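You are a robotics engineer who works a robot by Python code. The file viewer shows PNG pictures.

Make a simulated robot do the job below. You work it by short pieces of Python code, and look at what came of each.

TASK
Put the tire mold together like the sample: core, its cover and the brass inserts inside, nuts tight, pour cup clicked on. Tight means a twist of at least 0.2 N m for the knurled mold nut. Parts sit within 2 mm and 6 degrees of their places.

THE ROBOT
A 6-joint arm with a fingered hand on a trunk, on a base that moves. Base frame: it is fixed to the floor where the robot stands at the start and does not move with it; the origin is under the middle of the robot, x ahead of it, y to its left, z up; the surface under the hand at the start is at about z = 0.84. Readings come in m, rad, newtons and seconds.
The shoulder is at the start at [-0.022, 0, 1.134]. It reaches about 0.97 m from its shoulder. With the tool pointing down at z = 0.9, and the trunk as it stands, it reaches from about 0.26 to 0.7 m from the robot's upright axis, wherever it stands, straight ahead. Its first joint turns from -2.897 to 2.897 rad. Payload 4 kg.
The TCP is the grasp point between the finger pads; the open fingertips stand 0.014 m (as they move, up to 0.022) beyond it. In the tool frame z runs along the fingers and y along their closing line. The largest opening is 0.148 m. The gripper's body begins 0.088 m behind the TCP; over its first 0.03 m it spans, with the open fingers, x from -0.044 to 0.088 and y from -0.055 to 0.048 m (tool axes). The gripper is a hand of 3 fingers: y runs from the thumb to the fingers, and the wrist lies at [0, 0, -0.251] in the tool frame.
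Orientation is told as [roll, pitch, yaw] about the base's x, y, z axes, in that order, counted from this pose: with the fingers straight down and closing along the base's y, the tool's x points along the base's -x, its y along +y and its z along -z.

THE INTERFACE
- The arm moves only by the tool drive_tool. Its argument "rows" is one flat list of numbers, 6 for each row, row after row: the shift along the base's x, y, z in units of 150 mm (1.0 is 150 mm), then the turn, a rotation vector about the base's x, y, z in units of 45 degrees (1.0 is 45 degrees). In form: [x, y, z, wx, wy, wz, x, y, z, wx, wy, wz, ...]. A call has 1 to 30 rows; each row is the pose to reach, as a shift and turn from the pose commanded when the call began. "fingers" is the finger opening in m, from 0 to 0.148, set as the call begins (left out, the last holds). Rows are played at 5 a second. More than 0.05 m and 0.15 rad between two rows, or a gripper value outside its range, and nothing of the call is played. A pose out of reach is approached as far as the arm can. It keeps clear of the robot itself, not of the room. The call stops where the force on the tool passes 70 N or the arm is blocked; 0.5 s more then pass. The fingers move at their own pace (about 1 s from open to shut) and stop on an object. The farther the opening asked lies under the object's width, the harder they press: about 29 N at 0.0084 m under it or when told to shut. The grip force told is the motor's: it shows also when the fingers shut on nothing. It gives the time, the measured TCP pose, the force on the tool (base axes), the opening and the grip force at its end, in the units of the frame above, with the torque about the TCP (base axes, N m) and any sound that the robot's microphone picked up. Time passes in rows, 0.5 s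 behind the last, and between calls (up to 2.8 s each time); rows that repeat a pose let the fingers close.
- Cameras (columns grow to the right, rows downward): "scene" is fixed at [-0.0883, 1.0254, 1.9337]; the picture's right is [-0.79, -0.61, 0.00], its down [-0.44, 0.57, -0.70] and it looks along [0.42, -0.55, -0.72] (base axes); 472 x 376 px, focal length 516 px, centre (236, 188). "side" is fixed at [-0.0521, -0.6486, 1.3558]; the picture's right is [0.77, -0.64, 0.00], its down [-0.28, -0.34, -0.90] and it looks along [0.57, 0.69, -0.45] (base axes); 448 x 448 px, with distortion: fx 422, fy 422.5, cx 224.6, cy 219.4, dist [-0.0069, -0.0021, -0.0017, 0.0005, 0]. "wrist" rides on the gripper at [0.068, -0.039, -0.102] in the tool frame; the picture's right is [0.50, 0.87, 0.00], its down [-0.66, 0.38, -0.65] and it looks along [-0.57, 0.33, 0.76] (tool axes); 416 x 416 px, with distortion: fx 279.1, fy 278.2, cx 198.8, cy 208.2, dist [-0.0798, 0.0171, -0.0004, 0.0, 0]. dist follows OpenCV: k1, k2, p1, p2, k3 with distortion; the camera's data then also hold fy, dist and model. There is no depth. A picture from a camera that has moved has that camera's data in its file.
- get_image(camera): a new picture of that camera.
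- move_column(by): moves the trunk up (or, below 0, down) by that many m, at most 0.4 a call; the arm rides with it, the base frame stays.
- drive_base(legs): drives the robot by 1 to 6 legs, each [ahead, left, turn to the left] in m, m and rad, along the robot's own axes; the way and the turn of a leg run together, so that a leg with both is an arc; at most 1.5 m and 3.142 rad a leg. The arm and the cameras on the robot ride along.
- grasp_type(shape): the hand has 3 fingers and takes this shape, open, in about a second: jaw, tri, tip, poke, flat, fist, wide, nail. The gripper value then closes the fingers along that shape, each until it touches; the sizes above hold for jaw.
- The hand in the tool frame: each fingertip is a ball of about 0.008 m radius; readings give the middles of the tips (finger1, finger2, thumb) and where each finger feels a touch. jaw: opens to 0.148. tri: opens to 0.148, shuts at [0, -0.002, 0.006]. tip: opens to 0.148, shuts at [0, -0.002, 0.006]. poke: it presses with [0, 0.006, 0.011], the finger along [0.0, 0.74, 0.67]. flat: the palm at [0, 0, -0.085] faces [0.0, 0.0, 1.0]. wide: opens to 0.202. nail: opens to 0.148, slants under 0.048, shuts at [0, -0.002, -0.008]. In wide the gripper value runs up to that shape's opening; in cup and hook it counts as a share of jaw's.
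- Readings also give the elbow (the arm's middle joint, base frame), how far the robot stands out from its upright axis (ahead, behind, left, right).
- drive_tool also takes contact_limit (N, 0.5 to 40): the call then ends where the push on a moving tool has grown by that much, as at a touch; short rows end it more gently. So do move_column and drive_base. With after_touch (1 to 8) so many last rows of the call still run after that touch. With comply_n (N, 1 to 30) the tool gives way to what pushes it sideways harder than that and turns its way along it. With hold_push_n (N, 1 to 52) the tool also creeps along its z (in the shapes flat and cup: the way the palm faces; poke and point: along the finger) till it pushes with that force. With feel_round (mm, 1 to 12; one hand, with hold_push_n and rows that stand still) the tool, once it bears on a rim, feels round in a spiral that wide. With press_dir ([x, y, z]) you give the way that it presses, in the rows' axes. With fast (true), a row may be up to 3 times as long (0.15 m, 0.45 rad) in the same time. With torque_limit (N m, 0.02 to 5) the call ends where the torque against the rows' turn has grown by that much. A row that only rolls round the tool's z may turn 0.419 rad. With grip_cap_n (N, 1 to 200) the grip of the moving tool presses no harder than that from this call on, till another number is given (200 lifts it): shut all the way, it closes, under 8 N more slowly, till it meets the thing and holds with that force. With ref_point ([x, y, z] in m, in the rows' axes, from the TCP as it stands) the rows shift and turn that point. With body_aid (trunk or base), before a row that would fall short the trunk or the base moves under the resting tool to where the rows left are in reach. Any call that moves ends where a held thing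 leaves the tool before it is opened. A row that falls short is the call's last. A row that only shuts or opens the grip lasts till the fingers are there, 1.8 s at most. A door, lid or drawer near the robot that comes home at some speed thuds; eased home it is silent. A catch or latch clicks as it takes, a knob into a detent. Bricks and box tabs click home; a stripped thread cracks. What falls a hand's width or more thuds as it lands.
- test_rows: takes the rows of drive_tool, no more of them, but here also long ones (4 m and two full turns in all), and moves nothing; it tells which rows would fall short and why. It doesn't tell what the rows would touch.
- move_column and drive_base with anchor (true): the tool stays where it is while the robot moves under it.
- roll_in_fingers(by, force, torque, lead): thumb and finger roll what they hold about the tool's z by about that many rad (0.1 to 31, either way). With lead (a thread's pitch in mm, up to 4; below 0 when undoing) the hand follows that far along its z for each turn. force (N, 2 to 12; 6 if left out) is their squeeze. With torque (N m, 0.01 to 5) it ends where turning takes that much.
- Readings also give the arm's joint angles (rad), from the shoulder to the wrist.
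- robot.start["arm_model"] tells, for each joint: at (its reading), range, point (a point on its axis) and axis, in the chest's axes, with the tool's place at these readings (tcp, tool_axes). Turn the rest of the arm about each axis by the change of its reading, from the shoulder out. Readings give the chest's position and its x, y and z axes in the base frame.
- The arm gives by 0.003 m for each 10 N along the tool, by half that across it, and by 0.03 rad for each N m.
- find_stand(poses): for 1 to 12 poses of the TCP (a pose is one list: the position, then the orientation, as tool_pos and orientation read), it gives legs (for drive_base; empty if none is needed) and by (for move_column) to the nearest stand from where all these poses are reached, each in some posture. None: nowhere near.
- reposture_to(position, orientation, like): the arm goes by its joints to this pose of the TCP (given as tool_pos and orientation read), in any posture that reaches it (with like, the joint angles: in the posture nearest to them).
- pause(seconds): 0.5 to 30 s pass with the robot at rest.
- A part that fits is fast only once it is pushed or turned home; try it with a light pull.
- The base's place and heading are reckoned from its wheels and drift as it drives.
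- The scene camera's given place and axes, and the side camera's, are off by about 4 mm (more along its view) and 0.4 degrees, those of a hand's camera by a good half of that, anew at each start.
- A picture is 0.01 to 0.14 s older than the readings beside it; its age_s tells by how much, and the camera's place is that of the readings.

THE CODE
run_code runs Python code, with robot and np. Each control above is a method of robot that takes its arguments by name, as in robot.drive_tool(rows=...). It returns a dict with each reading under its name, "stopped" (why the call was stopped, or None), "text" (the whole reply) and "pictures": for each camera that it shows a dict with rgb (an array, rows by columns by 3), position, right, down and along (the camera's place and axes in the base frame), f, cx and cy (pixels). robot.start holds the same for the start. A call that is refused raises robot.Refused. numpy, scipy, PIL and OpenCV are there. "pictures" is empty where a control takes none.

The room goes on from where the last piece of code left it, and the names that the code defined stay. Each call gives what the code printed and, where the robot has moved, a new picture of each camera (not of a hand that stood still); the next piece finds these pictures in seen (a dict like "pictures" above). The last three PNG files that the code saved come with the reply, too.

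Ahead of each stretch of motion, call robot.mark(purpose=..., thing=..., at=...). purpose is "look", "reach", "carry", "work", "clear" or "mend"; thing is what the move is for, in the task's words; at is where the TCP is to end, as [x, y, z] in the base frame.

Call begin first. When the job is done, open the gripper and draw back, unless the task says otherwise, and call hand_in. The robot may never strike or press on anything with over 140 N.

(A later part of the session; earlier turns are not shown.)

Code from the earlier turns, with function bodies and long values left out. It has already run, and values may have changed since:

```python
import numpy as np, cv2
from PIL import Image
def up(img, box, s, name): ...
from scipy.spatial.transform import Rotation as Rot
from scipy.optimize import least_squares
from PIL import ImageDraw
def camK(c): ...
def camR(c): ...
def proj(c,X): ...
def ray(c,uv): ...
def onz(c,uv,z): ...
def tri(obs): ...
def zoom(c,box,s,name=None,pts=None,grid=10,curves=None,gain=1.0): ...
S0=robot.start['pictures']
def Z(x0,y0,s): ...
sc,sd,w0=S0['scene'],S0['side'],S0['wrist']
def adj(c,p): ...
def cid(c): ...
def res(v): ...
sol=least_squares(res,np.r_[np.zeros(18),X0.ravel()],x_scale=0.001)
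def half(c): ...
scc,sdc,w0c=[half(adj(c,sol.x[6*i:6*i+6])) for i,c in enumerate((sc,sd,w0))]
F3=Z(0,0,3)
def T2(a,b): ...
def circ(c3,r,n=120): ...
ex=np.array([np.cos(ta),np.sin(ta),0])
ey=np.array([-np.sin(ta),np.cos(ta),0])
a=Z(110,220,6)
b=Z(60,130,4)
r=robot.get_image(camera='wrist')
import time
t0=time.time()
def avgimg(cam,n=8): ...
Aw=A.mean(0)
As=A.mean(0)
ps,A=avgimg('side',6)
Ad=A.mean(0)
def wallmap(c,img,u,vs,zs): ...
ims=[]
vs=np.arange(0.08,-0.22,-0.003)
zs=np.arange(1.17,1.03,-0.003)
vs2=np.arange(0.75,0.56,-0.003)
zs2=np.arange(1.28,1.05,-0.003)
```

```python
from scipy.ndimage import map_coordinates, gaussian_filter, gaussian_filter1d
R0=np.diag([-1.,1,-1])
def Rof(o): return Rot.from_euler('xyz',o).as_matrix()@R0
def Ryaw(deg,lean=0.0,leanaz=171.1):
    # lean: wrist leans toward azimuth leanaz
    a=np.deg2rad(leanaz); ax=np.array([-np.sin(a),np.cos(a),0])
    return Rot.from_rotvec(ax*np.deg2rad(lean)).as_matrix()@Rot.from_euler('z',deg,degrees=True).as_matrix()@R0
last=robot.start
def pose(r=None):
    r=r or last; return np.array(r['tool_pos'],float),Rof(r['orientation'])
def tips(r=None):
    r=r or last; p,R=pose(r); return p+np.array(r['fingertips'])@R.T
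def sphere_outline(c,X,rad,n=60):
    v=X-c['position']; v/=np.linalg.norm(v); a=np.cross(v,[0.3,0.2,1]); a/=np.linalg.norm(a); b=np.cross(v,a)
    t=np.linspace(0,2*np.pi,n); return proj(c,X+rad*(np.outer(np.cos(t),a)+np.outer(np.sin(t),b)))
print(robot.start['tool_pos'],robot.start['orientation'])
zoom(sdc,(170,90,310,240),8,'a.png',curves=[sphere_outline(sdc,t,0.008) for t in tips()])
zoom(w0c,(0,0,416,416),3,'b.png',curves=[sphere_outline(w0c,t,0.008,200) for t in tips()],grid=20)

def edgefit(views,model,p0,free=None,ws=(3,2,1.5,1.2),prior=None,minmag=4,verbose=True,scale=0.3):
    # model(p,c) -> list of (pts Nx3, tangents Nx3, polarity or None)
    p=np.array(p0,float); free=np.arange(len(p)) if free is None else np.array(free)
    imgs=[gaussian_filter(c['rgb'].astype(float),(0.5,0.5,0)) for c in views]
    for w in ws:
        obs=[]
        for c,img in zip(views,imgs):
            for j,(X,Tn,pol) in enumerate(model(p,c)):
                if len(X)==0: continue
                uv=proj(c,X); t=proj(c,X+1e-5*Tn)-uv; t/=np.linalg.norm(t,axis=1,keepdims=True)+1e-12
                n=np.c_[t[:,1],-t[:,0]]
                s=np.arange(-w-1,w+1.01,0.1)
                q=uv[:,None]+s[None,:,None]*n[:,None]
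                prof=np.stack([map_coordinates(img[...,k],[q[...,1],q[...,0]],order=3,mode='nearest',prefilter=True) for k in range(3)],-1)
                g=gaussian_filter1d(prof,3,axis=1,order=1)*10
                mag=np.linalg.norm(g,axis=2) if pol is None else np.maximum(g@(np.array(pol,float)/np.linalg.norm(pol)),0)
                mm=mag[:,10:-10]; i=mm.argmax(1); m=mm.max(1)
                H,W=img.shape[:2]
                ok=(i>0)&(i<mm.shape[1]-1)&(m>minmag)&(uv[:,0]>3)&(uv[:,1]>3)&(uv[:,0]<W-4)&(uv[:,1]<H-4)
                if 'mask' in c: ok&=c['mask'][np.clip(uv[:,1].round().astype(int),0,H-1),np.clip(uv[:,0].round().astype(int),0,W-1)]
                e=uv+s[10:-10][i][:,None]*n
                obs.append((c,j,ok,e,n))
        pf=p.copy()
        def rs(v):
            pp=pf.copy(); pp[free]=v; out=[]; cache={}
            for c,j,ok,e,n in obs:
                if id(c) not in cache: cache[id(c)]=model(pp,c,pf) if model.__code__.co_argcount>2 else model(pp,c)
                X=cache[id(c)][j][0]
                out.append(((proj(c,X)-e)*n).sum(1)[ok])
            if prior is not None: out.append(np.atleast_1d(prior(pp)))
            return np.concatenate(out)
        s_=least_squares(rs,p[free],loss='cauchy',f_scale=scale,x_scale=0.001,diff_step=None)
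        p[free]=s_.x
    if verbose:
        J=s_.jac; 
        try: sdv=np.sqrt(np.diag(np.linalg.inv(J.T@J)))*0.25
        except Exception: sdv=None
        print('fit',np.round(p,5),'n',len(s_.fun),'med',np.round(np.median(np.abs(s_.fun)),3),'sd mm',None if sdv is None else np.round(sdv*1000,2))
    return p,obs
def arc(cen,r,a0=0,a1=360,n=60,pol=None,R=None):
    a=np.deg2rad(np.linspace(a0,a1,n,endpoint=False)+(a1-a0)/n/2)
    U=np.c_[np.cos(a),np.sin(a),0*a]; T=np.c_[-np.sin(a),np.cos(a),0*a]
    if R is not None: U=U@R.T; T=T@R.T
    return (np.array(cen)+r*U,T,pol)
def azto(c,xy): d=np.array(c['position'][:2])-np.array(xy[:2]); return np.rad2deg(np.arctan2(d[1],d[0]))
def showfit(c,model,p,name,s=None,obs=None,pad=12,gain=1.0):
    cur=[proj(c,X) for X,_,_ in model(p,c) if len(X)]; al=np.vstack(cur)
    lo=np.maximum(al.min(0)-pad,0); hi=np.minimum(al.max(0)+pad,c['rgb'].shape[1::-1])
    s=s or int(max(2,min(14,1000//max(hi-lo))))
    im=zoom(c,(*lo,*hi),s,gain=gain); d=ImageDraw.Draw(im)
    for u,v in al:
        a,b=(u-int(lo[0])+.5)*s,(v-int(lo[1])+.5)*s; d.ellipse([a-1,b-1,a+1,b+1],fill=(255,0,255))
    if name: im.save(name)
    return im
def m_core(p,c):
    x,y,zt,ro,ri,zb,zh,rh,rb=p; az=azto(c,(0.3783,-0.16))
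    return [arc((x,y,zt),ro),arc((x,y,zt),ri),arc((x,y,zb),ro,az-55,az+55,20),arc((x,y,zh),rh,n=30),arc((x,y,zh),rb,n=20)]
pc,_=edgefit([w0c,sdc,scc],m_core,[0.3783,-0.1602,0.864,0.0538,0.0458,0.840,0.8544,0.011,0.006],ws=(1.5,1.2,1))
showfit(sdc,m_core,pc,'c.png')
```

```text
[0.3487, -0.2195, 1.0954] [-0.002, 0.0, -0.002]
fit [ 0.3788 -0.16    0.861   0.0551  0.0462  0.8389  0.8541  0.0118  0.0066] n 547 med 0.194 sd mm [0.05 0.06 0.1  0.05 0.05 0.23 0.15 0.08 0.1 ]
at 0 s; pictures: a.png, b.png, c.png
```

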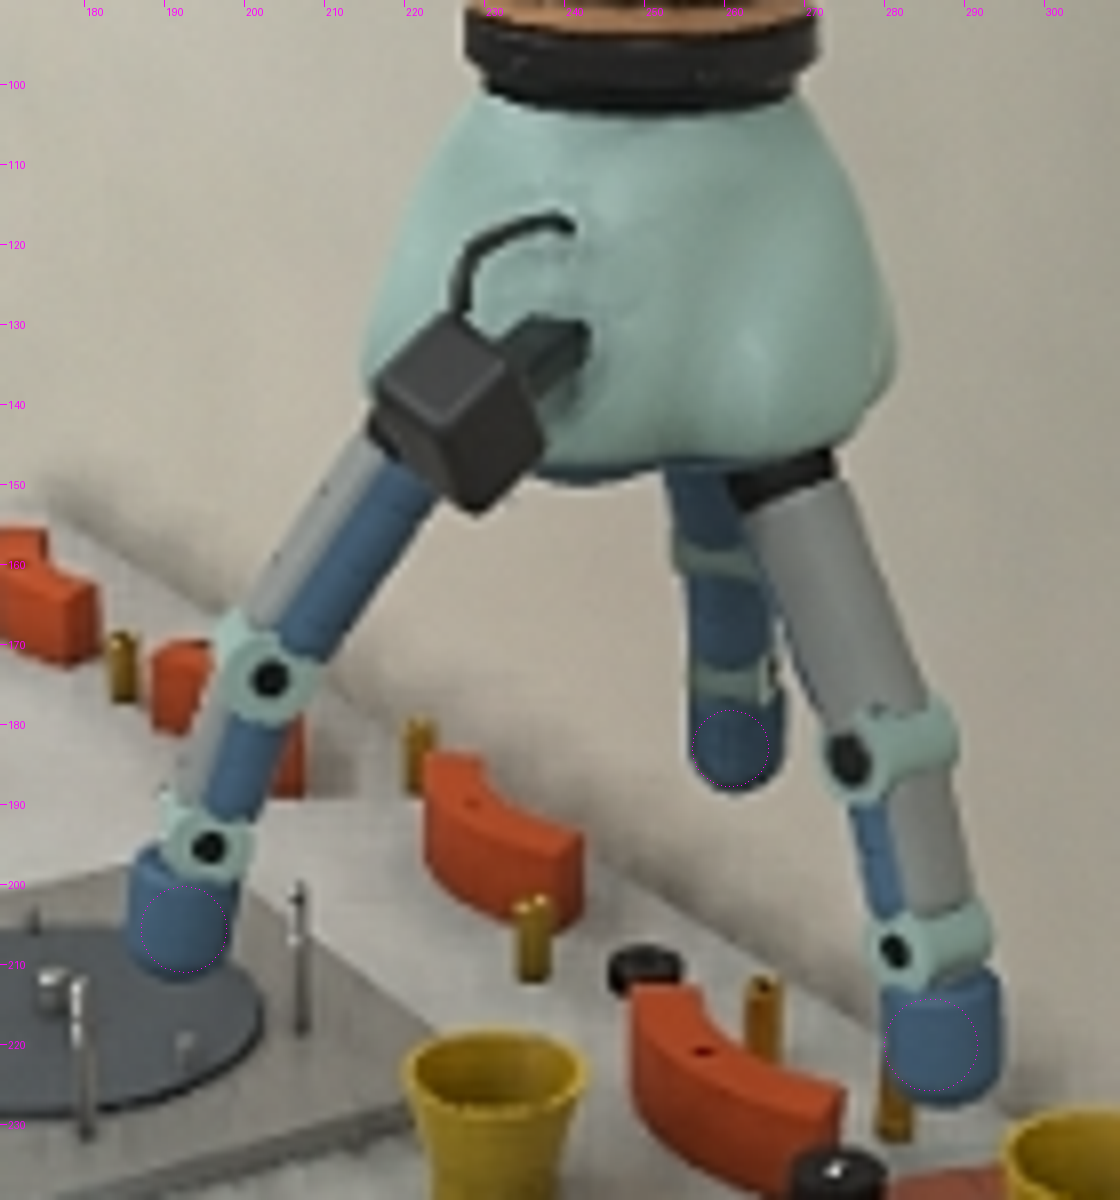

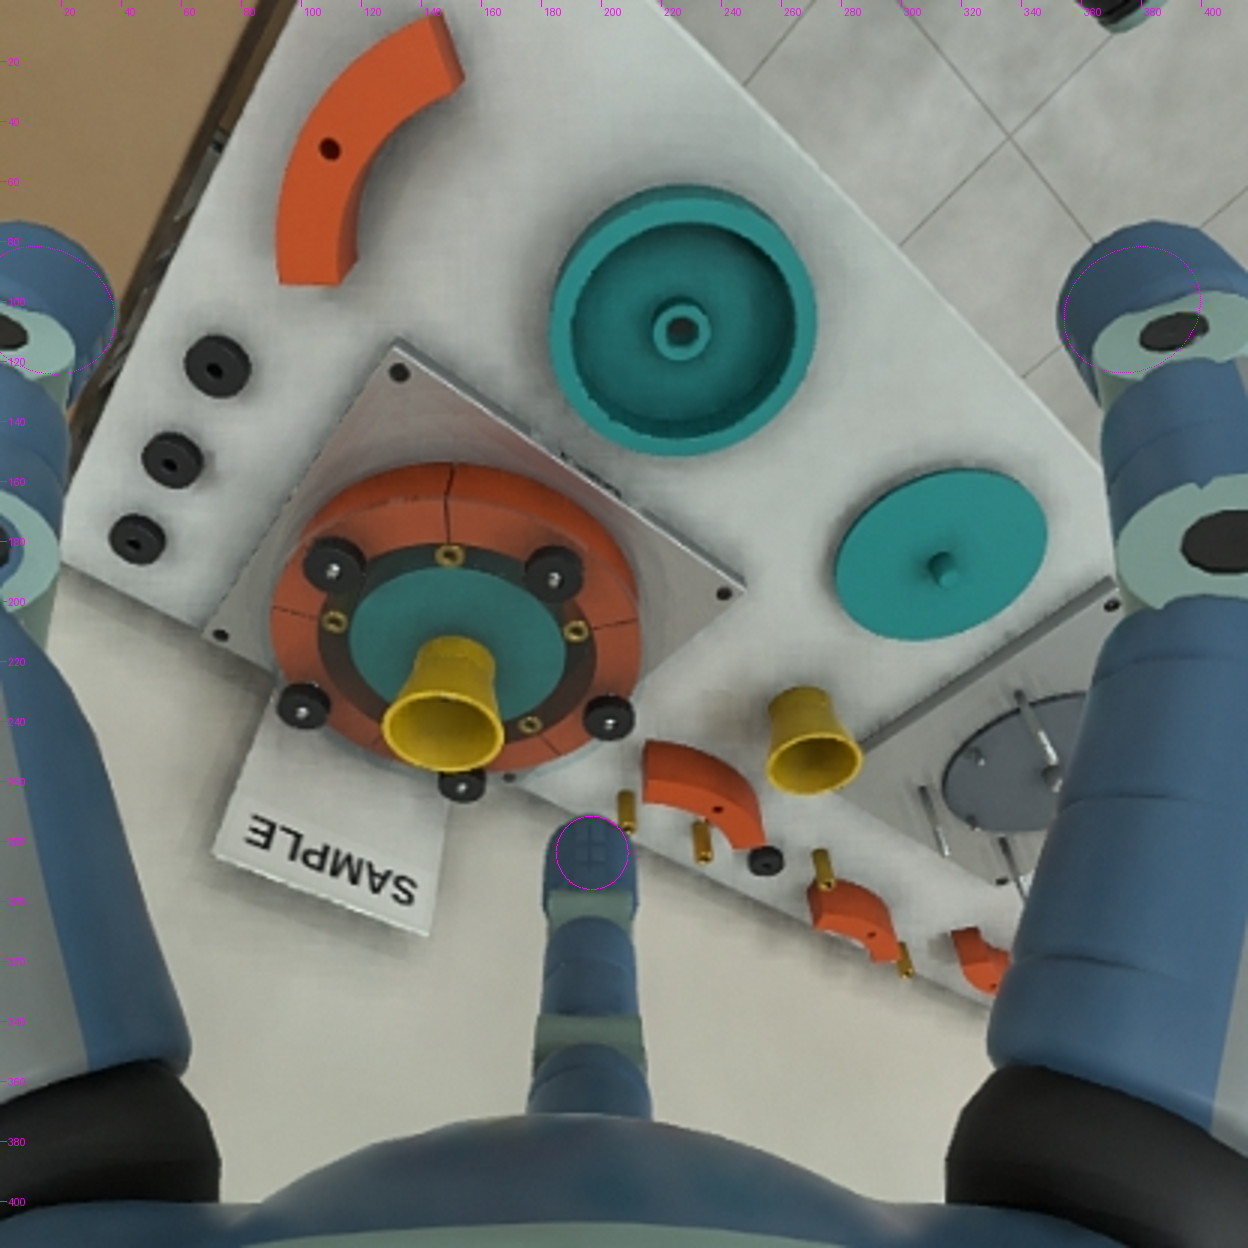

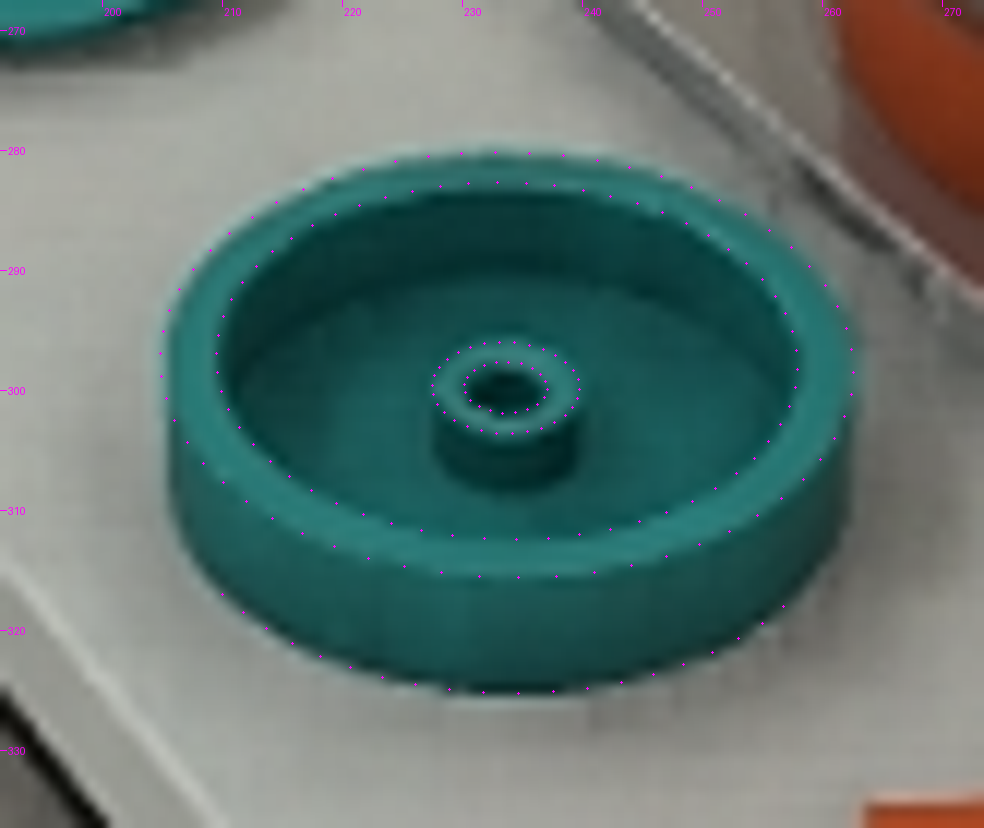

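```python
from scipy.spatial.transform import Slerp
LOG=[]; PICS=[]
def rep(r,full=False):
    global last
    last=r; LOG.append(r)
    if full: print(r['text']); return r
    print('t',r.get('time'),'stop:',r.get('stopped'),'| pos',r['tool_pos'],'ori',np.round(np.rad2deg(r['orientation']),2),'F',r['ft_force'],'T',r['wrist_torque'],'gap',r['finger_gap'],'grip',r['grip_force'])
    known={'stopped','text','time','tool_pos','orientation','ft_force','wrist_torque','finger_gap','grip_force','shape','fingertips','joint angles','elbow','trunk travel left (down, up)','robot x, y, heading','stands out','chest position','chest axes','pictures'}
    for k in r:
        if k not in known: print('   ',k,':',r[k])
    return r
def mkrows(wps,v=0.2,w=0.62,smooth=0.4,start=None):
    p0,R_=start or pose()
    Ps=[p0]+[np.array(p,float) for p,*_ in wps]; Rs=[R_]
    for wp in wps: Rs.append(Rs[-1] if len(wp)<2 or wp[1] is None else wp[1])
    ts=[0]
    for i in range(1,len(Ps)):
        vi=wps[i-1][2] if len(wps[i-1])>2 else v
        ang=Rot.from_matrix(Rs[i]@Rs[i-1].T).magnitude()
        ts.append(ts[-1]+max(np.linalg.norm(Ps[i]-Ps[i-1])/vi,ang/w,1e-3))
    n=max(1,int(np.ceil((ts[-1]+smooth)/0.2))); T=n*0.2-smooth
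    ts=np.array(ts)*T/ts[-1]
    sl=Slerp(ts,Rot.from_matrix(np.array(Rs))); Ps=np.array(Ps); rows=[]
    for k in range(1,n+1):
        tt=np.clip(np.linspace(k*0.2-smooth,k*0.2,21),0,ts[-1])
        p=np.array([np.interp(tt,ts,Ps[:,j]).mean() for j in range(3)])
        Rm=sl(tt).mean().as_matrix()
        rows.append(np.r_[(p-p0)/0.15,Rot.from_matrix(Rm@R_.T).as_rotvec()/(np.pi/4)])
    return np.array(rows)
def go(wps,v=0.2,w=0.62,smooth=0.4,hold=0,test=True,full=False,**kw):
    rows=mkrows(wps,v,w,smooth)
    if hold: rows=np.vstack([rows]+[rows[-1]]*hold)
    assert len(rows)<=30,len(rows)
    return rep(robot.drive_tool(rows=[float(x) for x in rows.ravel()],**kw),full)
def test(wps,**k):
    rows=mkrows(wps,**k)[-30:]; return robot.test_rows(rows=[float(x) for x in rows.ravel()])['text']
def stay(n=3,full=False,**kw): return rep(robot.drive_tool(rows=[0.]*6*n,**kw),full)
MOUNT=sol.x[12:18].copy()
def wc(raw,m=None): 
    c=half(adj(raw,MOUNT if m is None else m)); c['raw']=raw; return c
def snap(tag,n=3):
    ps=[robot.get_image(camera='wrist')['pictures']['wrist'] for i in range(n)]
    A=np.array([p['rgb'].astype(np.float32) for p in ps]); mu=A.mean((1,2,3),keepdims=True)
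    raw=dict(ps[-1]); raw['rgb']=np.clip((A/mu).mean(0)*mu.max()+0.5,0,255).astype(np.uint8); raw['tag']=tag; raw['reading']={k:v for k,v in last.items() if k!='pictures'}
    PICS.append(raw); return wc(raw)
raw=dict(w0); raw['tag']='start'; raw['reading']={k:v for k,v in robot.start.items() if k!='pictures'}; PICS.append(raw)
tgt=[0.3788,-0.160,0.925]
print(test([(tgt,Ryaw(-3))]))
robot.mark(purpose='reach',thing='core',at=[0.3788,-0.160,0.861])
r=go([([0.374,-0.170,0.98],Ryaw(-3)),(tgt,None)],fingers=0.126,full=True)
c1=snap('above core'); print(c1['raw']['position'],r['pictures']['wrist']['position'] if r['pictures'] else None)
zoom(c1,(0,0,416,416),3,'a.png',grid=20)
```

```text
every row is in reach
fingertips at the last pose, as now bent (base frame): [[0.309, -0.116, 0.918], [0.451, -0.123, 0.918], [0.374, -0.242, 0.918]]
time: 1.9
tool_pos: [0.3779, -0.1575, 0.9265]
orientation: [0.003, 0.004, -0.048]
ft_force: [0.1, -0.1, -0.4]
wrist_torque: [0.03, -0.01, -0.02]
finger_gap: 0.1223
grip_force: 0.0
shape: jaw
fingertips: [[0.0609, 0.0347, 0.0059], [-0.0613, 0.0354, 0.0062], [0.0004, -0.0705, 0.0058]]
joint angles: [0.386, 0.379, 0.0, 2.07, 0.089, 0.585, -1.979]
elbow: [0.1771, -0.0641, 1.4438]
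joints allow a turn about the tool's z of: [4.887, -1.047]
trunk travel left (down, up): [-0.283, 0.034]
robot x, y, heading: [-0.0018, 0.003, -0.003]
stands out: [0.458, 0.272, 0.342, 0.26]
chest position: [-0.0518, -0.0005, 1.138]
chest axes: [[0.9924, 0.0, -0.1234], [0.0, 1.0, 0.0], [0.1234, 0.0, 0.9924]]
[ 0.3089 -0.196   1.0301] None
at 2 s; pictures: scene, wrist, side, a.png
```

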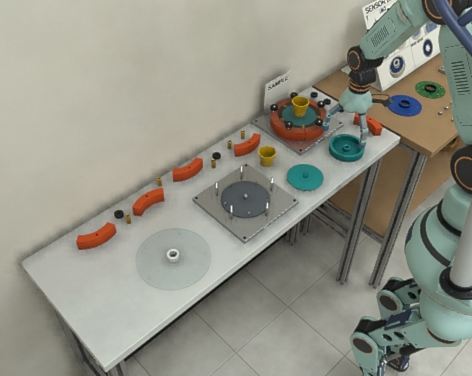

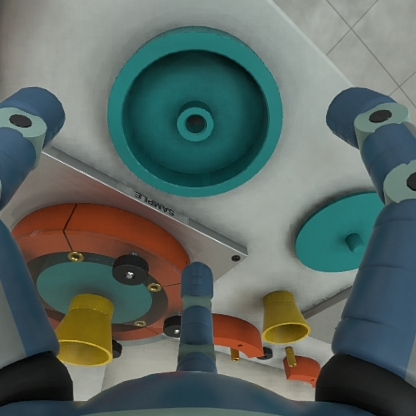

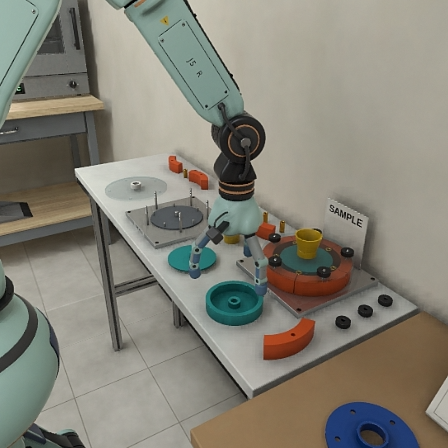

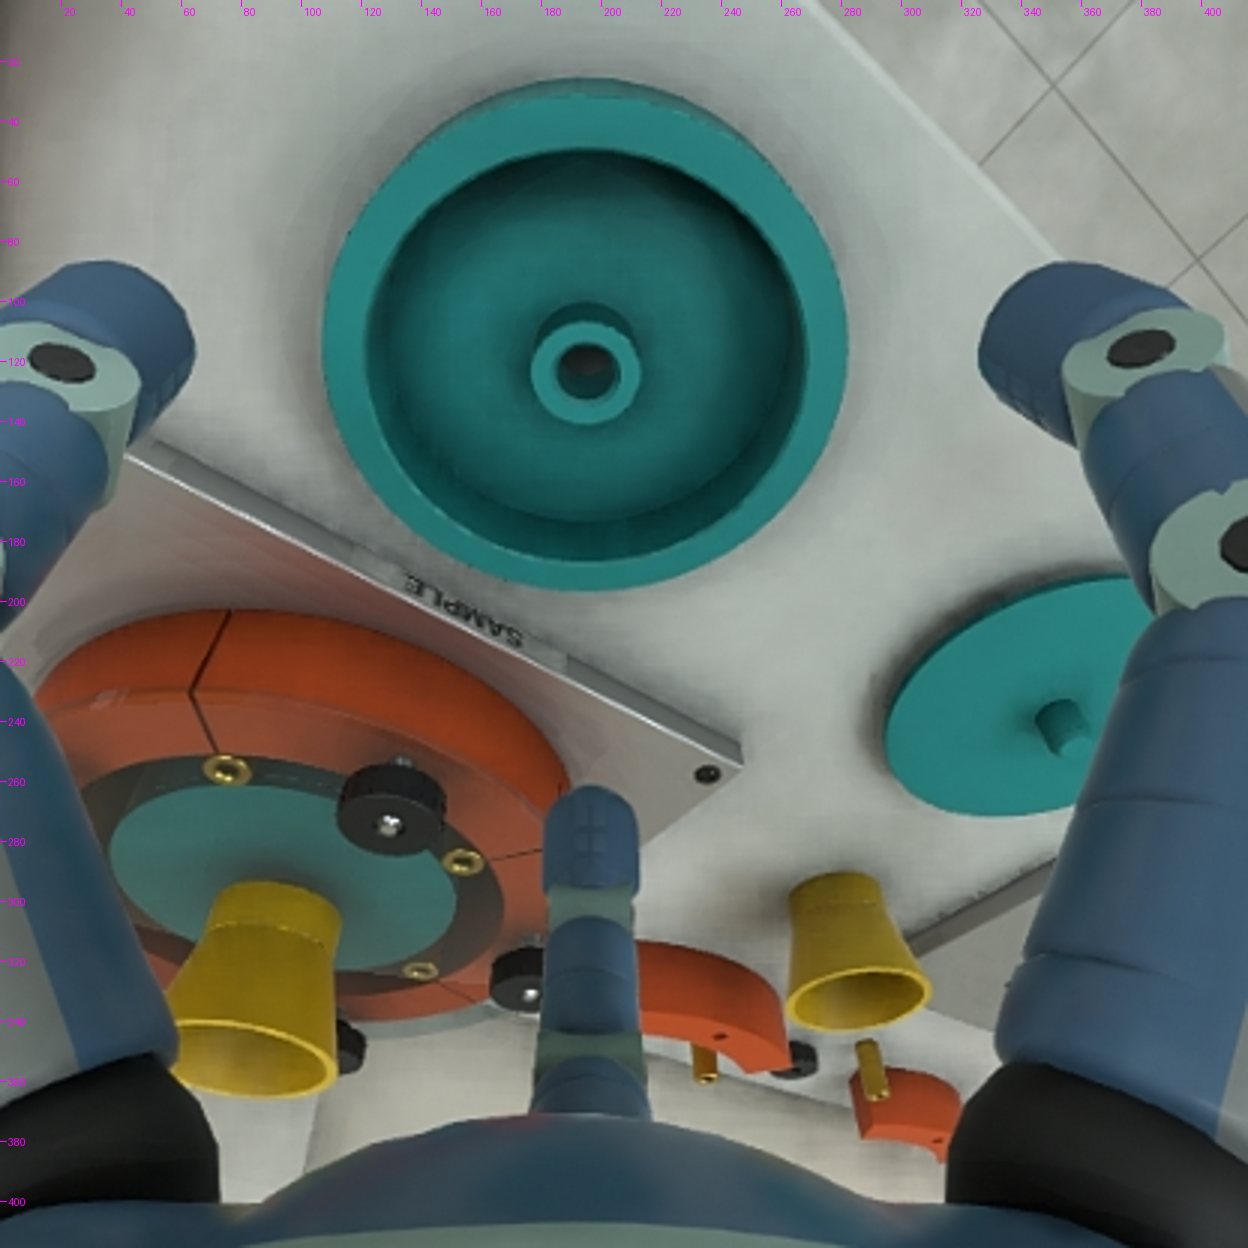

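```python
def camintool(raw):
    p,R=pose(raw['reading']); return R.T@(raw['position']-p), camR(raw)@R
for q in PICS: print(*camintool(q))
print(seen['wrist']['position'], seen['wrist']['along'], PICS[-1]['along'])
def m_core(p,c):
    x,y,zt,ro,ri,zb,zh,rh,rb=p; az=azto(c,(0.3783,-0.16))
    return [arc((x,y,zt),ro),arc((x,y,zt),ri),arc((x,y,zb),ro,az-25,az+25,14),arc((x,y,zh),rh,n=30),arc((x,y,zh),rb,n=20)]
p1,_=edgefit([c1],m_core,pc,free=[0,1,2,4,5,6,7,8],ws=(5,3,2,1))
p2,_=edgefit([c1,w0c],m_core,pc,ws=(5,3,2,1))
showfit(c1,m_core,p1,'a.png')
```

```text
[ 0.069  -0.04   -0.1006] [[ 0.5016  0.8651 -0.0021]
 [-0.6544  0.3779 -0.6549]
 [-0.5658  0.3299  0.7557]]
[ 0.0675 -0.0415 -0.1035] [[ 0.4991  0.8666 -0.0001]
 [-0.6558  0.3777 -0.6536]
 [-0.5664  0.3263  0.7568]]
[ 0.3089 -0.196   1.0301] [ 0.5785  0.3011 -0.7581] [ 0.5785  0.3011 -0.7581]
fit [ 0.3783 -0.1615  0.8646  0.0551  0.046   0.8445  0.8581  0.0118  0.0062] n 163 med 0.131 sd mm [0.05 0.04 0.11 0.04 0.69 0.18 0.04 0.08]
fit [ 0.3769 -0.1621  0.868   0.054   0.0451  0.8475  0.8615  0.0116  0.0066] n 351 med 0.203 sd mm [0.09 0.06 0.24 0.08 0.07 0.48 0.27 0.04 0.12]
at 2 s; pictures: a.png
```

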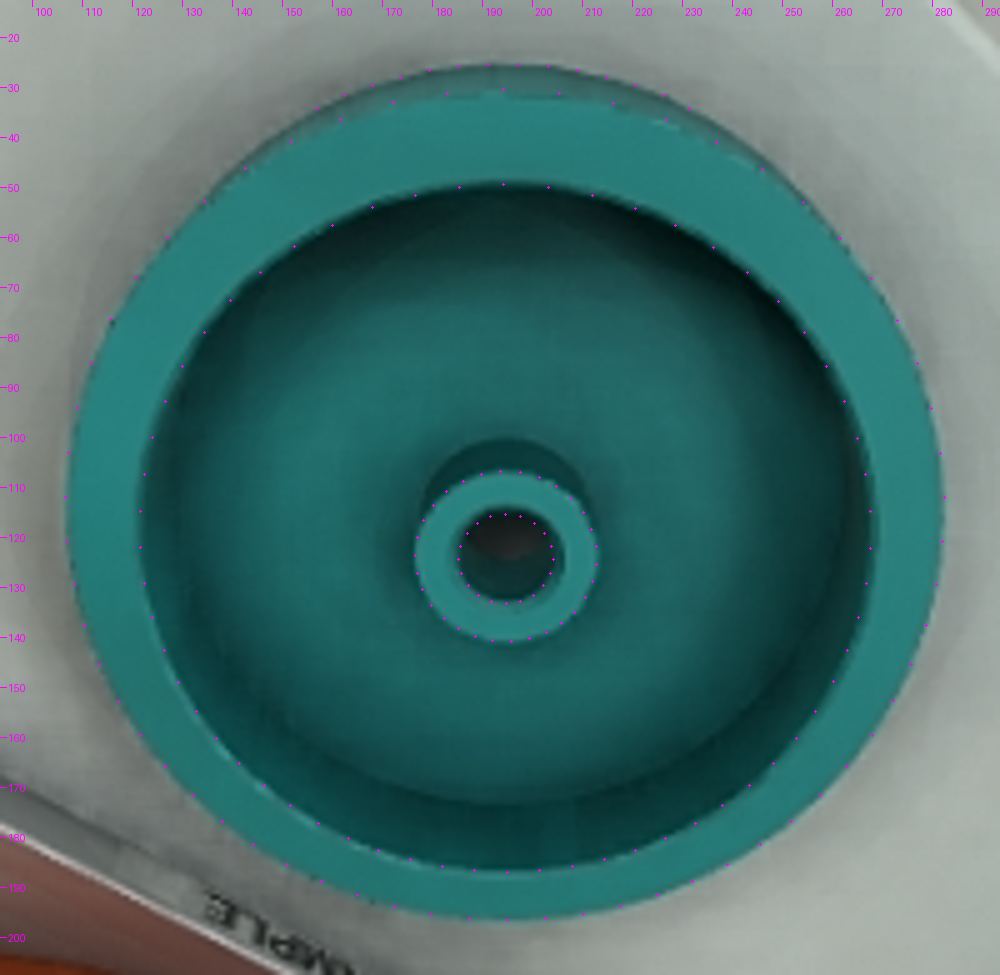

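```python
AM=robot.start['arm_model']
def fk(r):
    q=np.array(r['joint angles'])-np.array(AM['at']); p=np.array(AM['tcp']); R=np.array(AM['tool_axes']).T
    for j in range(6,-1,-1):
        ax=np.array(AM['axis'][j]); 
        if np.linalg.norm(ax)<0.5: continue
        M=Rot.from_rotvec(ax/np.linalg.norm(ax)*q[j]).as_matrix(); o=np.array(AM['point'][j]); p=o+M@(p-o); R=M@R
    C=np.array(r['chest axes']).T
    return np.array(r['chest position'])+C@p, C@R
def eul(R): return Rot.from_matrix(R@R0).as_euler('xyz',degrees=True)
print('fk start',fk(robot.start)[0],'fk now',fk(last)[0],eul(fk(last)[1]))
for i in range(3):
    r=rep(robot.pause(seconds=0.5)); p=robot.get_image(camera='wrist')['pictures']['wrist']
    print(r['joint angles'],fk(r)[0],r['fingertips'],p['position'],p['along'],p['right'])
```

```text
fk start [ 0.3477 -0.2198  1.095 ] fk now [ 0.378  -0.159   0.9265] [ 0.2386  0.2344 -2.8428]
t 2.4 stop: None | pos [0.3779, -0.1576, 0.9268] ori [ 0.17  0.23 -2.75] F [-0.5, 0.9, -0.1] T [0.03, 0.01, 0.01] gap 0.1223 grip 0.1
    mean force : [0.11, -0.01, 0.2]
[0.386, 0.379, 0.0, 2.07, 0.089, 0.585, -1.979] [ 0.378  -0.159   0.9265] [[0.0609, 0.0347, 0.0059], [-0.0613, 0.0354, 0.0062], [0.0004, -0.0705, 0.0058]] [ 0.3088 -0.1961  1.0303] [ 0.5792  0.3011 -0.7575] [-0.4569  0.8895  0.0043]
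t 2.9 stop: None | pos [0.3779, -0.1576, 0.9269] ori [ 0.17  0.23 -2.75] F [0.3, -0.6, -0.4] T [-0.02, 0.03, -0.01] gap 0.1223 grip 0.1
    mean force : [-0.03, -0.19, 0.17]
[0.386, 0.379, 0.0, 2.07, 0.089, 0.585, -1.979] [ 0.378  -0.159   0.9265] [[0.0609, 0.0347, 0.0059], [-0.0613, 0.0354, 0.0062], [0.0004, -0.0705, 0.0058]] [ 0.3088 -0.1961  1.0303] [ 0.5793  0.3011 -0.7575] [-0.4568  0.8895  0.0043]
t 3.4 stop: None | pos [0.3779, -0.1576, 0.9268] ori [ 0.17  0.23 -2.75] F [0.0, 0.6, 0.3] T [-0.01, 0.04, -0.01] gap 0.1223 grip 0.0
    mean force : [-0.28, 0.38, -0.04]
[0.386, 0.379, 0.0, 2.07, 0.089, 0.585, -1.979] [ 0.378  -0.159   0.9265] [[0.0609, 0.0347, 0.0059], [-0.0613, 0.0354, 0.0062], [0.0004, -0.0705, 0.0058]] [ 0.3088 -0.1961  1.0303] [ 0.5793  0.3011 -0.7575] [-0.4568  0.8895  0.0043]
at 3 s; pictures: scene, wrist, side
```

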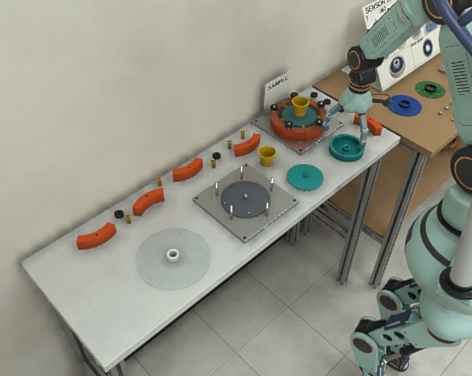

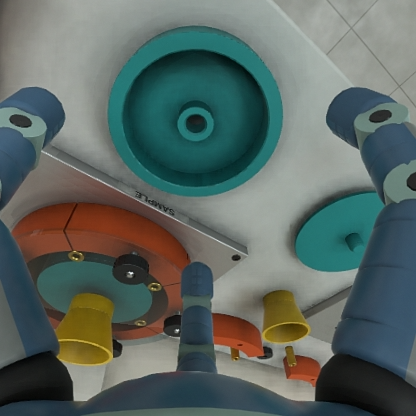

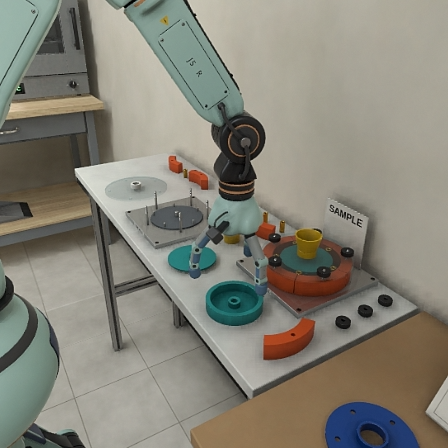

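```python
CT=np.array([0.068,-0.039,-0.102]); CR=camR(w0)@Ryaw(0)   # camera in tool (nominal)
def cmdpose_probe():
    t=robot.test_rows(rows=[0.]*6)['text']
    return np.array(eval(t.split('(base frame):')[1].split('\n')[0]))
CMD=[np.array([0.3477,-0.2200,1.0945])+np.array(tgt)-np.array(robot.start['tool_pos']), Ryaw(-3)@Rof(robot.start['orientation']).T@Ryaw(0)]
def probe():
    T=cmdpose_probe(); f=np.array(last['fingertips']); return (T-f@CMD[1].T).mean(0)
print(CMD[0],probe())
def best(raw=None,r=None):
    r=r or last; Ps=[pose(r)[0],fk(r)[0]]; Rs=[pose(r)[1],fk(r)[1]]
    if raw is not None:
        R=camR(raw).T@CR; Rs.append(R); Ps.append(raw['position']-R@CT)
    return np.mean(Ps,0),Rot.from_matrix(np.array(Rs)).mean().as_matrix()
def go(wps,v=0.2,w=0.62,smooth=0.4,hold=0,full=False,**kw):
    rows=mkrows(wps,v,w,smooth,start=tuple(CMD))
    if hold: rows=np.vstack([rows]+[rows[-1]]*hold)
    assert len(rows)<=30,len(rows)
    return play(rows,full,**kw)
def play(rows,full=False,**kw):
    rows=np.array(rows,float).reshape(-1,6)
    r=rep(robot.drive_tool(rows=[float(x) for x in rows.ravel()],**kw),full)
    CMD[0]=CMD[0]+rows[-1,:3]*0.15; CMD[1]=Rot.from_rotvec(rows[-1,3:]*np.pi/4).as_matrix()@CMD[1]
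    pr=probe()
    if r['stopped'] or np.linalg.norm(pr-CMD[0])>0.0012:
        print('   cmd resync',np.round((pr-CMD[0])*1000,1)); CMD[0]=pr
        if np.abs(rows[:,3:]).max()>0.02 and r['stopped']: CMD[1]=best()[1]
    print('   cmd',CMD[0],np.round(eul(CMD[1]),2),'best-cmd mm',np.round((best()[0]-CMD[0])*1000,1))
    return r
def stay(n=3,full=False,**kw): return play(np.zeros((n,6)),full,**kw)
def test(wps,**k):
    rows=mkrows(wps,start=tuple(CMD),**k); 
    if len(rows)>30: rows=rows[np.linspace(0,len(rows)-1,30).round().astype(int)]
    return robot.test_rows(rows=[float(x) for x in rows.ravel()])['text'].split('fingertips')[0]
def camat(raw,p,R,m=None):
    c=dict(raw); c['position']=p+R@CT; c['right'],c['down'],c['along']=CR@R.T
    c=half(adj(c,MOUNT if m is None else m)); c['raw']=raw; c['tp']=p; c['tR']=R; return c
def snap(tag,n=3):
    ps=[robot.get_image(camera='wrist')['pictures']['wrist'] for i in range(n)]
    A=np.array([p['rgb'].astype(np.float32) for p in ps]); mu=A.mean((1,2,3),keepdims=True)
    raw=dict(ps[-1]); raw['rgb']=np.clip((A/mu).mean(0)*mu.max()+0.5,0,255).astype(np.uint8); raw['tag']=tag; raw['reading']={k:v for k,v in last.items() if k!='pictures'}
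    raw['cmd']=(CMD[0].copy(),CMD[1].copy()); raw['best']=best(raw)
    PICS.append(raw); return camat(raw,CMD[0].copy(),raw['best'][1])
c1=snap('above core')
p1,_=edgefit([c1],m_core,pc,free=[0,1,2,4,5,6,7,8],ws=(6,4,3,2,1))
g=np.array([p1[0],p1[1],p1[2]+0.000])
go([(g,Ryaw(-3))],v=0.1)
c2=snap('at core')
stay(4,fingers=0.095,grip_cap_n=12,full=True)
c3=snap('core gripped')
```

```text
[ 0.3778 -0.1605  0.9241] [ 0.3777 -0.1602  0.924 ]
fit [ 0.3778 -0.1616  0.8605  0.0551  0.0459  0.8399  0.854   0.0118  0.0074] n 165 med 0.113 sd mm [0.05 0.04 0.1  0.04 0.67 0.17 0.04 0.1 ]
t 5.0 stop: None | pos [0.3776, -0.1605, 0.861] ori [-0.11  0.06 -2.92] F [0.3, 0.1, 0.4] T [0.0, -0.03, -0.02] gap 0.1223 grip 0.1
    joints allow a turn about the tool's z of : [4.887, -1.047]
   cmd [ 0.3778 -0.1616  0.8605] [ 0.  0. -3.] best-cmd mm [-0.4  0.8  0.9]
time: 6.6
tool_pos: [0.3774, -0.1602, 0.8611]
orientation: [-0.002, -0.001, -0.049]
ft_force: [0.2, 0.1, 0.5]
mean force: [0.0, 0.42, 0.26]
wrist_torque: [-0.03, -0.02, 0.02]
finger_gap: 0.1048
grip_force: 12.1
shape: jaw
fingertips: [[0.0519, 0.0283, 0.0062], [-0.0523, 0.0274, 0.0046], [-0.0004, -0.0625, 0.0071]]
touch: [[0.0477, 0.0254, 0.0057], [-0.0471, 0.0259, 0.0055], [0.0007, -0.0562, 0.0045]]
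joint angles: [0.382, 0.524, 0.0, 2.079, 0.106, 0.424, -1.998]
elbow: [0.2185, -0.0838, 1.4118]
joints allow a turn about the tool's z of: [4.887, -1.047]
trunk travel left (down, up): [-0.283, 0.034]
robot x, y, heading: [-0.0018, 0.003, -0.003]
stands out: [0.454, 0.272, 0.342, 0.26]
chest position: [-0.0518, -0.0005, 1.138]
chest axes: [[0.9924, 0.0, -0.1234], [0.0, 1.0, 0.0], [0.1234, 0.0, 0.9924]]
   cmd [ 0.3778 -0.1616  0.8605] [ 0.  0. -3.] best-cmd mm [-0.2  0.6  1.1]
at 7 s; pictures: scene, wrist, side
```

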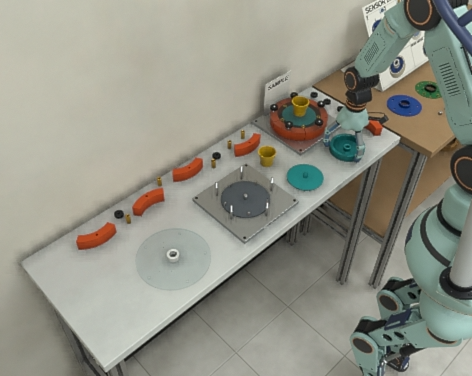

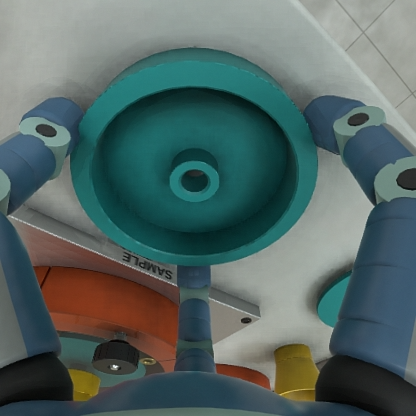

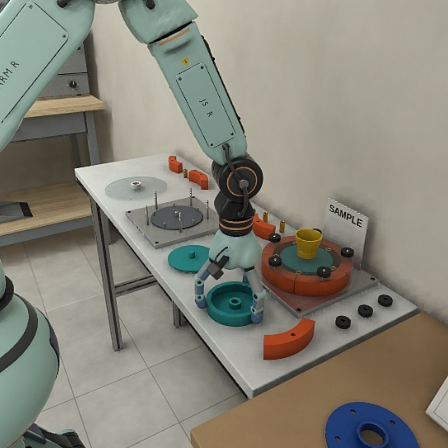

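```python
PL=np.array([0.4970,0.2120])
robot.mark(purpose='carry',thing='core',at=[PL[0],PL[1],0.876])
p=CMD[0]
go([(p+[0,0,0.05],None,0.15),([0.40,-0.10,0.965],None),([0.48,0.17,0.965],None),([PL[0],PL[1],0.945],None)])
c4=snap('core over plate')
zoom(c4,(0,0,416,416),3,'a.png',grid=20)
zoom(c3,(160,140,230,210),12,'b.png',gain=1.5)
```

```text
t 10.0 stop: None | pos [0.4953, 0.2115, 0.9464] ori [-0.23  0.06 -2.81] F [-0.2, 0.2, -1.3] T [-0.01, -0.02, 0.01] gap 0.1045 grip 12.5
    touch : [[0.0478, 0.0249, 0.0056], [-0.0455, 0.0259, 0.0061], [-0.0006, -0.0567, 0.0048]]
    joints allow a turn about the tool's z of : [4.014, -1.92]
   cmd [0.497 0.212 0.945] [ 0.  0. -3.] best-cmd mm [-2.1 -0.1  1.2]
at 10 s; pictures: scene, wrist, side, a.png, b.png
```

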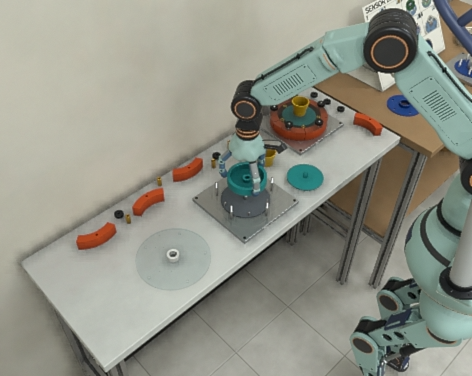

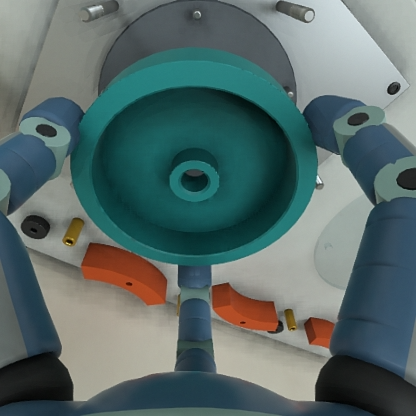

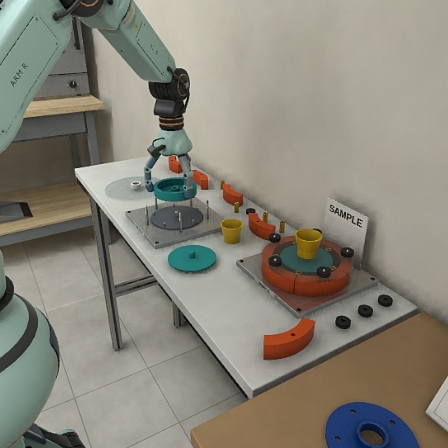

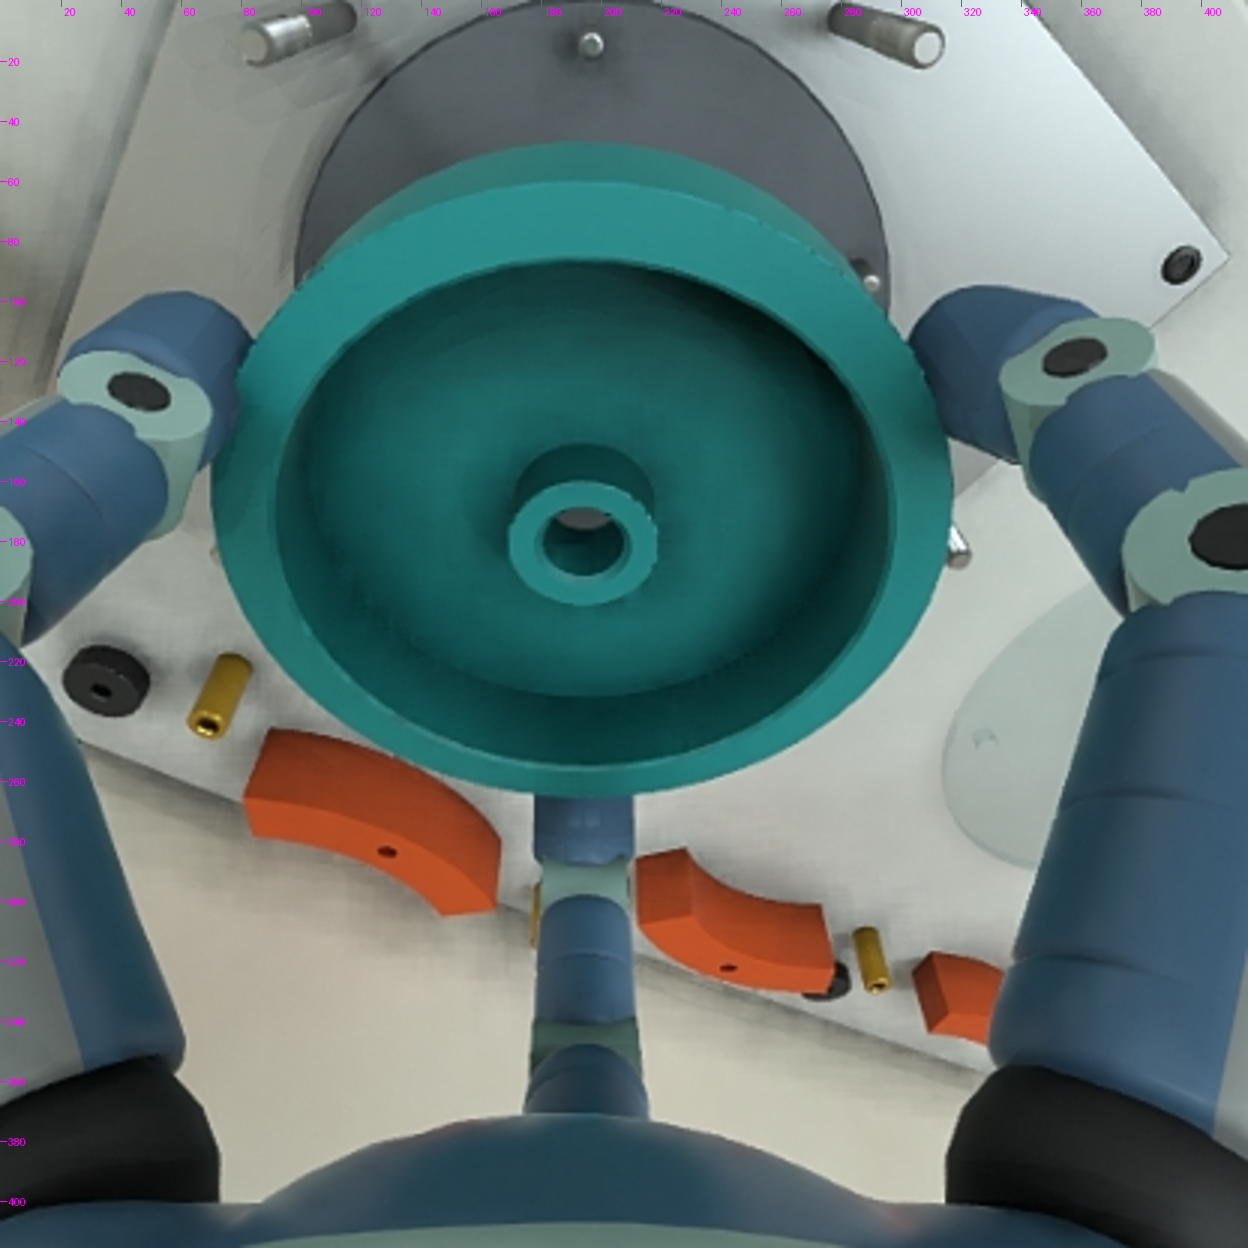

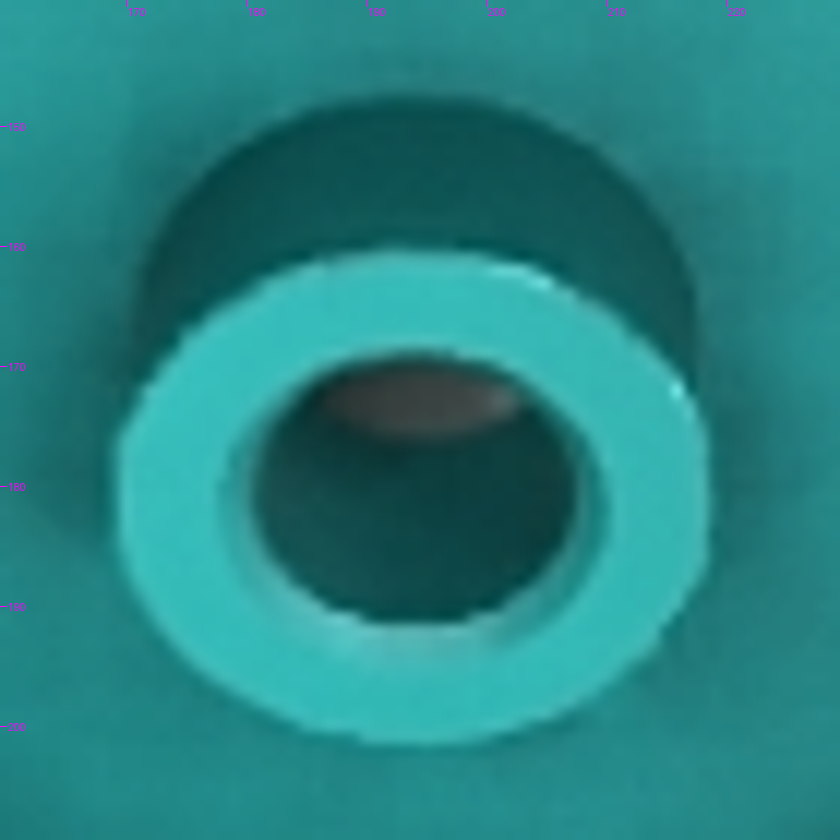

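```python
def m_disc(p,c):
    x,y,z,r=p
    if c is sdc: return [arc((x,y,z),r,40,140,25),arc((x,y,z),r,-50,10,20),arc((x,y,z-0.003),r,170,290,30)]
    if c is scc: az=azto(c,PL); return [arc((x,y,z),r,az+90,az+270,40),arc((x,y,z-0.003),r,az-70,az+70,30)]
    return [arc((x,y,z),r,125,185,30),arc((x,y,z),r,230,285,30)]
pd,_=edgefit([sdc,scc],m_disc,[0.497,0.212,0.853,0.07],ws=(2,1.5,1))
pd2,_=edgefit([c4],m_disc,pd,free=[0,1,2],ws=(6,4,2,1))
showfit(c4,m_disc,pd2,'a.png')
def m_core2(p,c):
    x,y,zt,ro,ri,zh,rh,a,b=p; R=Rot.from_rotvec([a,b,0]).as_matrix(); n=R[:,2]; o=np.array([x,y,zt])
    return [arc(o,ro,R=R),arc(o,ri,120,300,30,R=R),arc(o+n*zh,rh,n=30,R=R)]
q,_=edgefit([c4],m_core2,[*CMD[0],0.055,0.046,-0.0065,0.0118,0,0],free=[0,1,2,4,5,6,7,8],ws=(6,4,2,1))
print('in hand',q[:3]-CMD[0])
q3,_=edgefit([c3],m_core2,[0.3778,-0.1616,0.8605,0.055,0.046,-0.0065,0.0118,0,0],free=[0,1,2,4,5,6,7,8],ws=(6,4,2,1))
q2,_=edgefit([c2],m_core2,[0.3778,-0.1616,0.8605,0.055,0.046,-0.0065,0.0118,0,0],free=[0,1,2,4,5,6,7,8],ws=(6,4,2,1))
showfit(c4,m_core2,q,'b.png')
print('screw',onz(c4,F3(1181,265),0.8505),'stud tops',onz(c4,[F3(928,47),F3(255,47)],0.904),'pins',onz(c4,[F3(591,46),F3(871,283)],0.865))
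```

```text
fit [0.4976 0.2122 0.8534 0.071 ] n 138 med 0.102 sd mm [0.17 0.16 0.14 0.11]
fit [0.4995 0.2127 0.8524 0.071 ] n 60 med 0.096 sd mm [0.04 0.03 0.2 ]
fit [ 0.4973  0.2106  0.9462  0.055   0.046  -0.0069  0.0119  0.0019 -0.0041] n 109 med 0.121 sd mm [0.04 0.03 0.08 0.04 0.08 0.03 1.39 1.57]
in hand [ 0.0003 -0.0014  0.0012]
fit [ 0.3781 -0.1629  0.8619  0.055   0.046  -0.0069  0.0119 -0.0003 -0.0063] n 111 med 0.167 sd mm [0.04 0.04 0.08 0.04 0.09 0.04 1.45 1.6 ]
fit [ 0.3784 -0.1598  0.8622  0.055   0.0467 -0.007   0.0119 -0.0011  0.0003] n 108 med 0.177 sd mm [0.04 0.03 0.06 0.05 0.09 0.04 1.33 1.59]
screw [[0.4167 0.3259 0.8505]] stud tops [[0.4164 0.2258 0.904 ]
 [0.4614 0.1383 0.904 ]] pins [[0.4427 0.1837 0.865 ]
 [0.4538 0.2572 0.865 ]]
at 10 s; pictures: a.png, b.png
```

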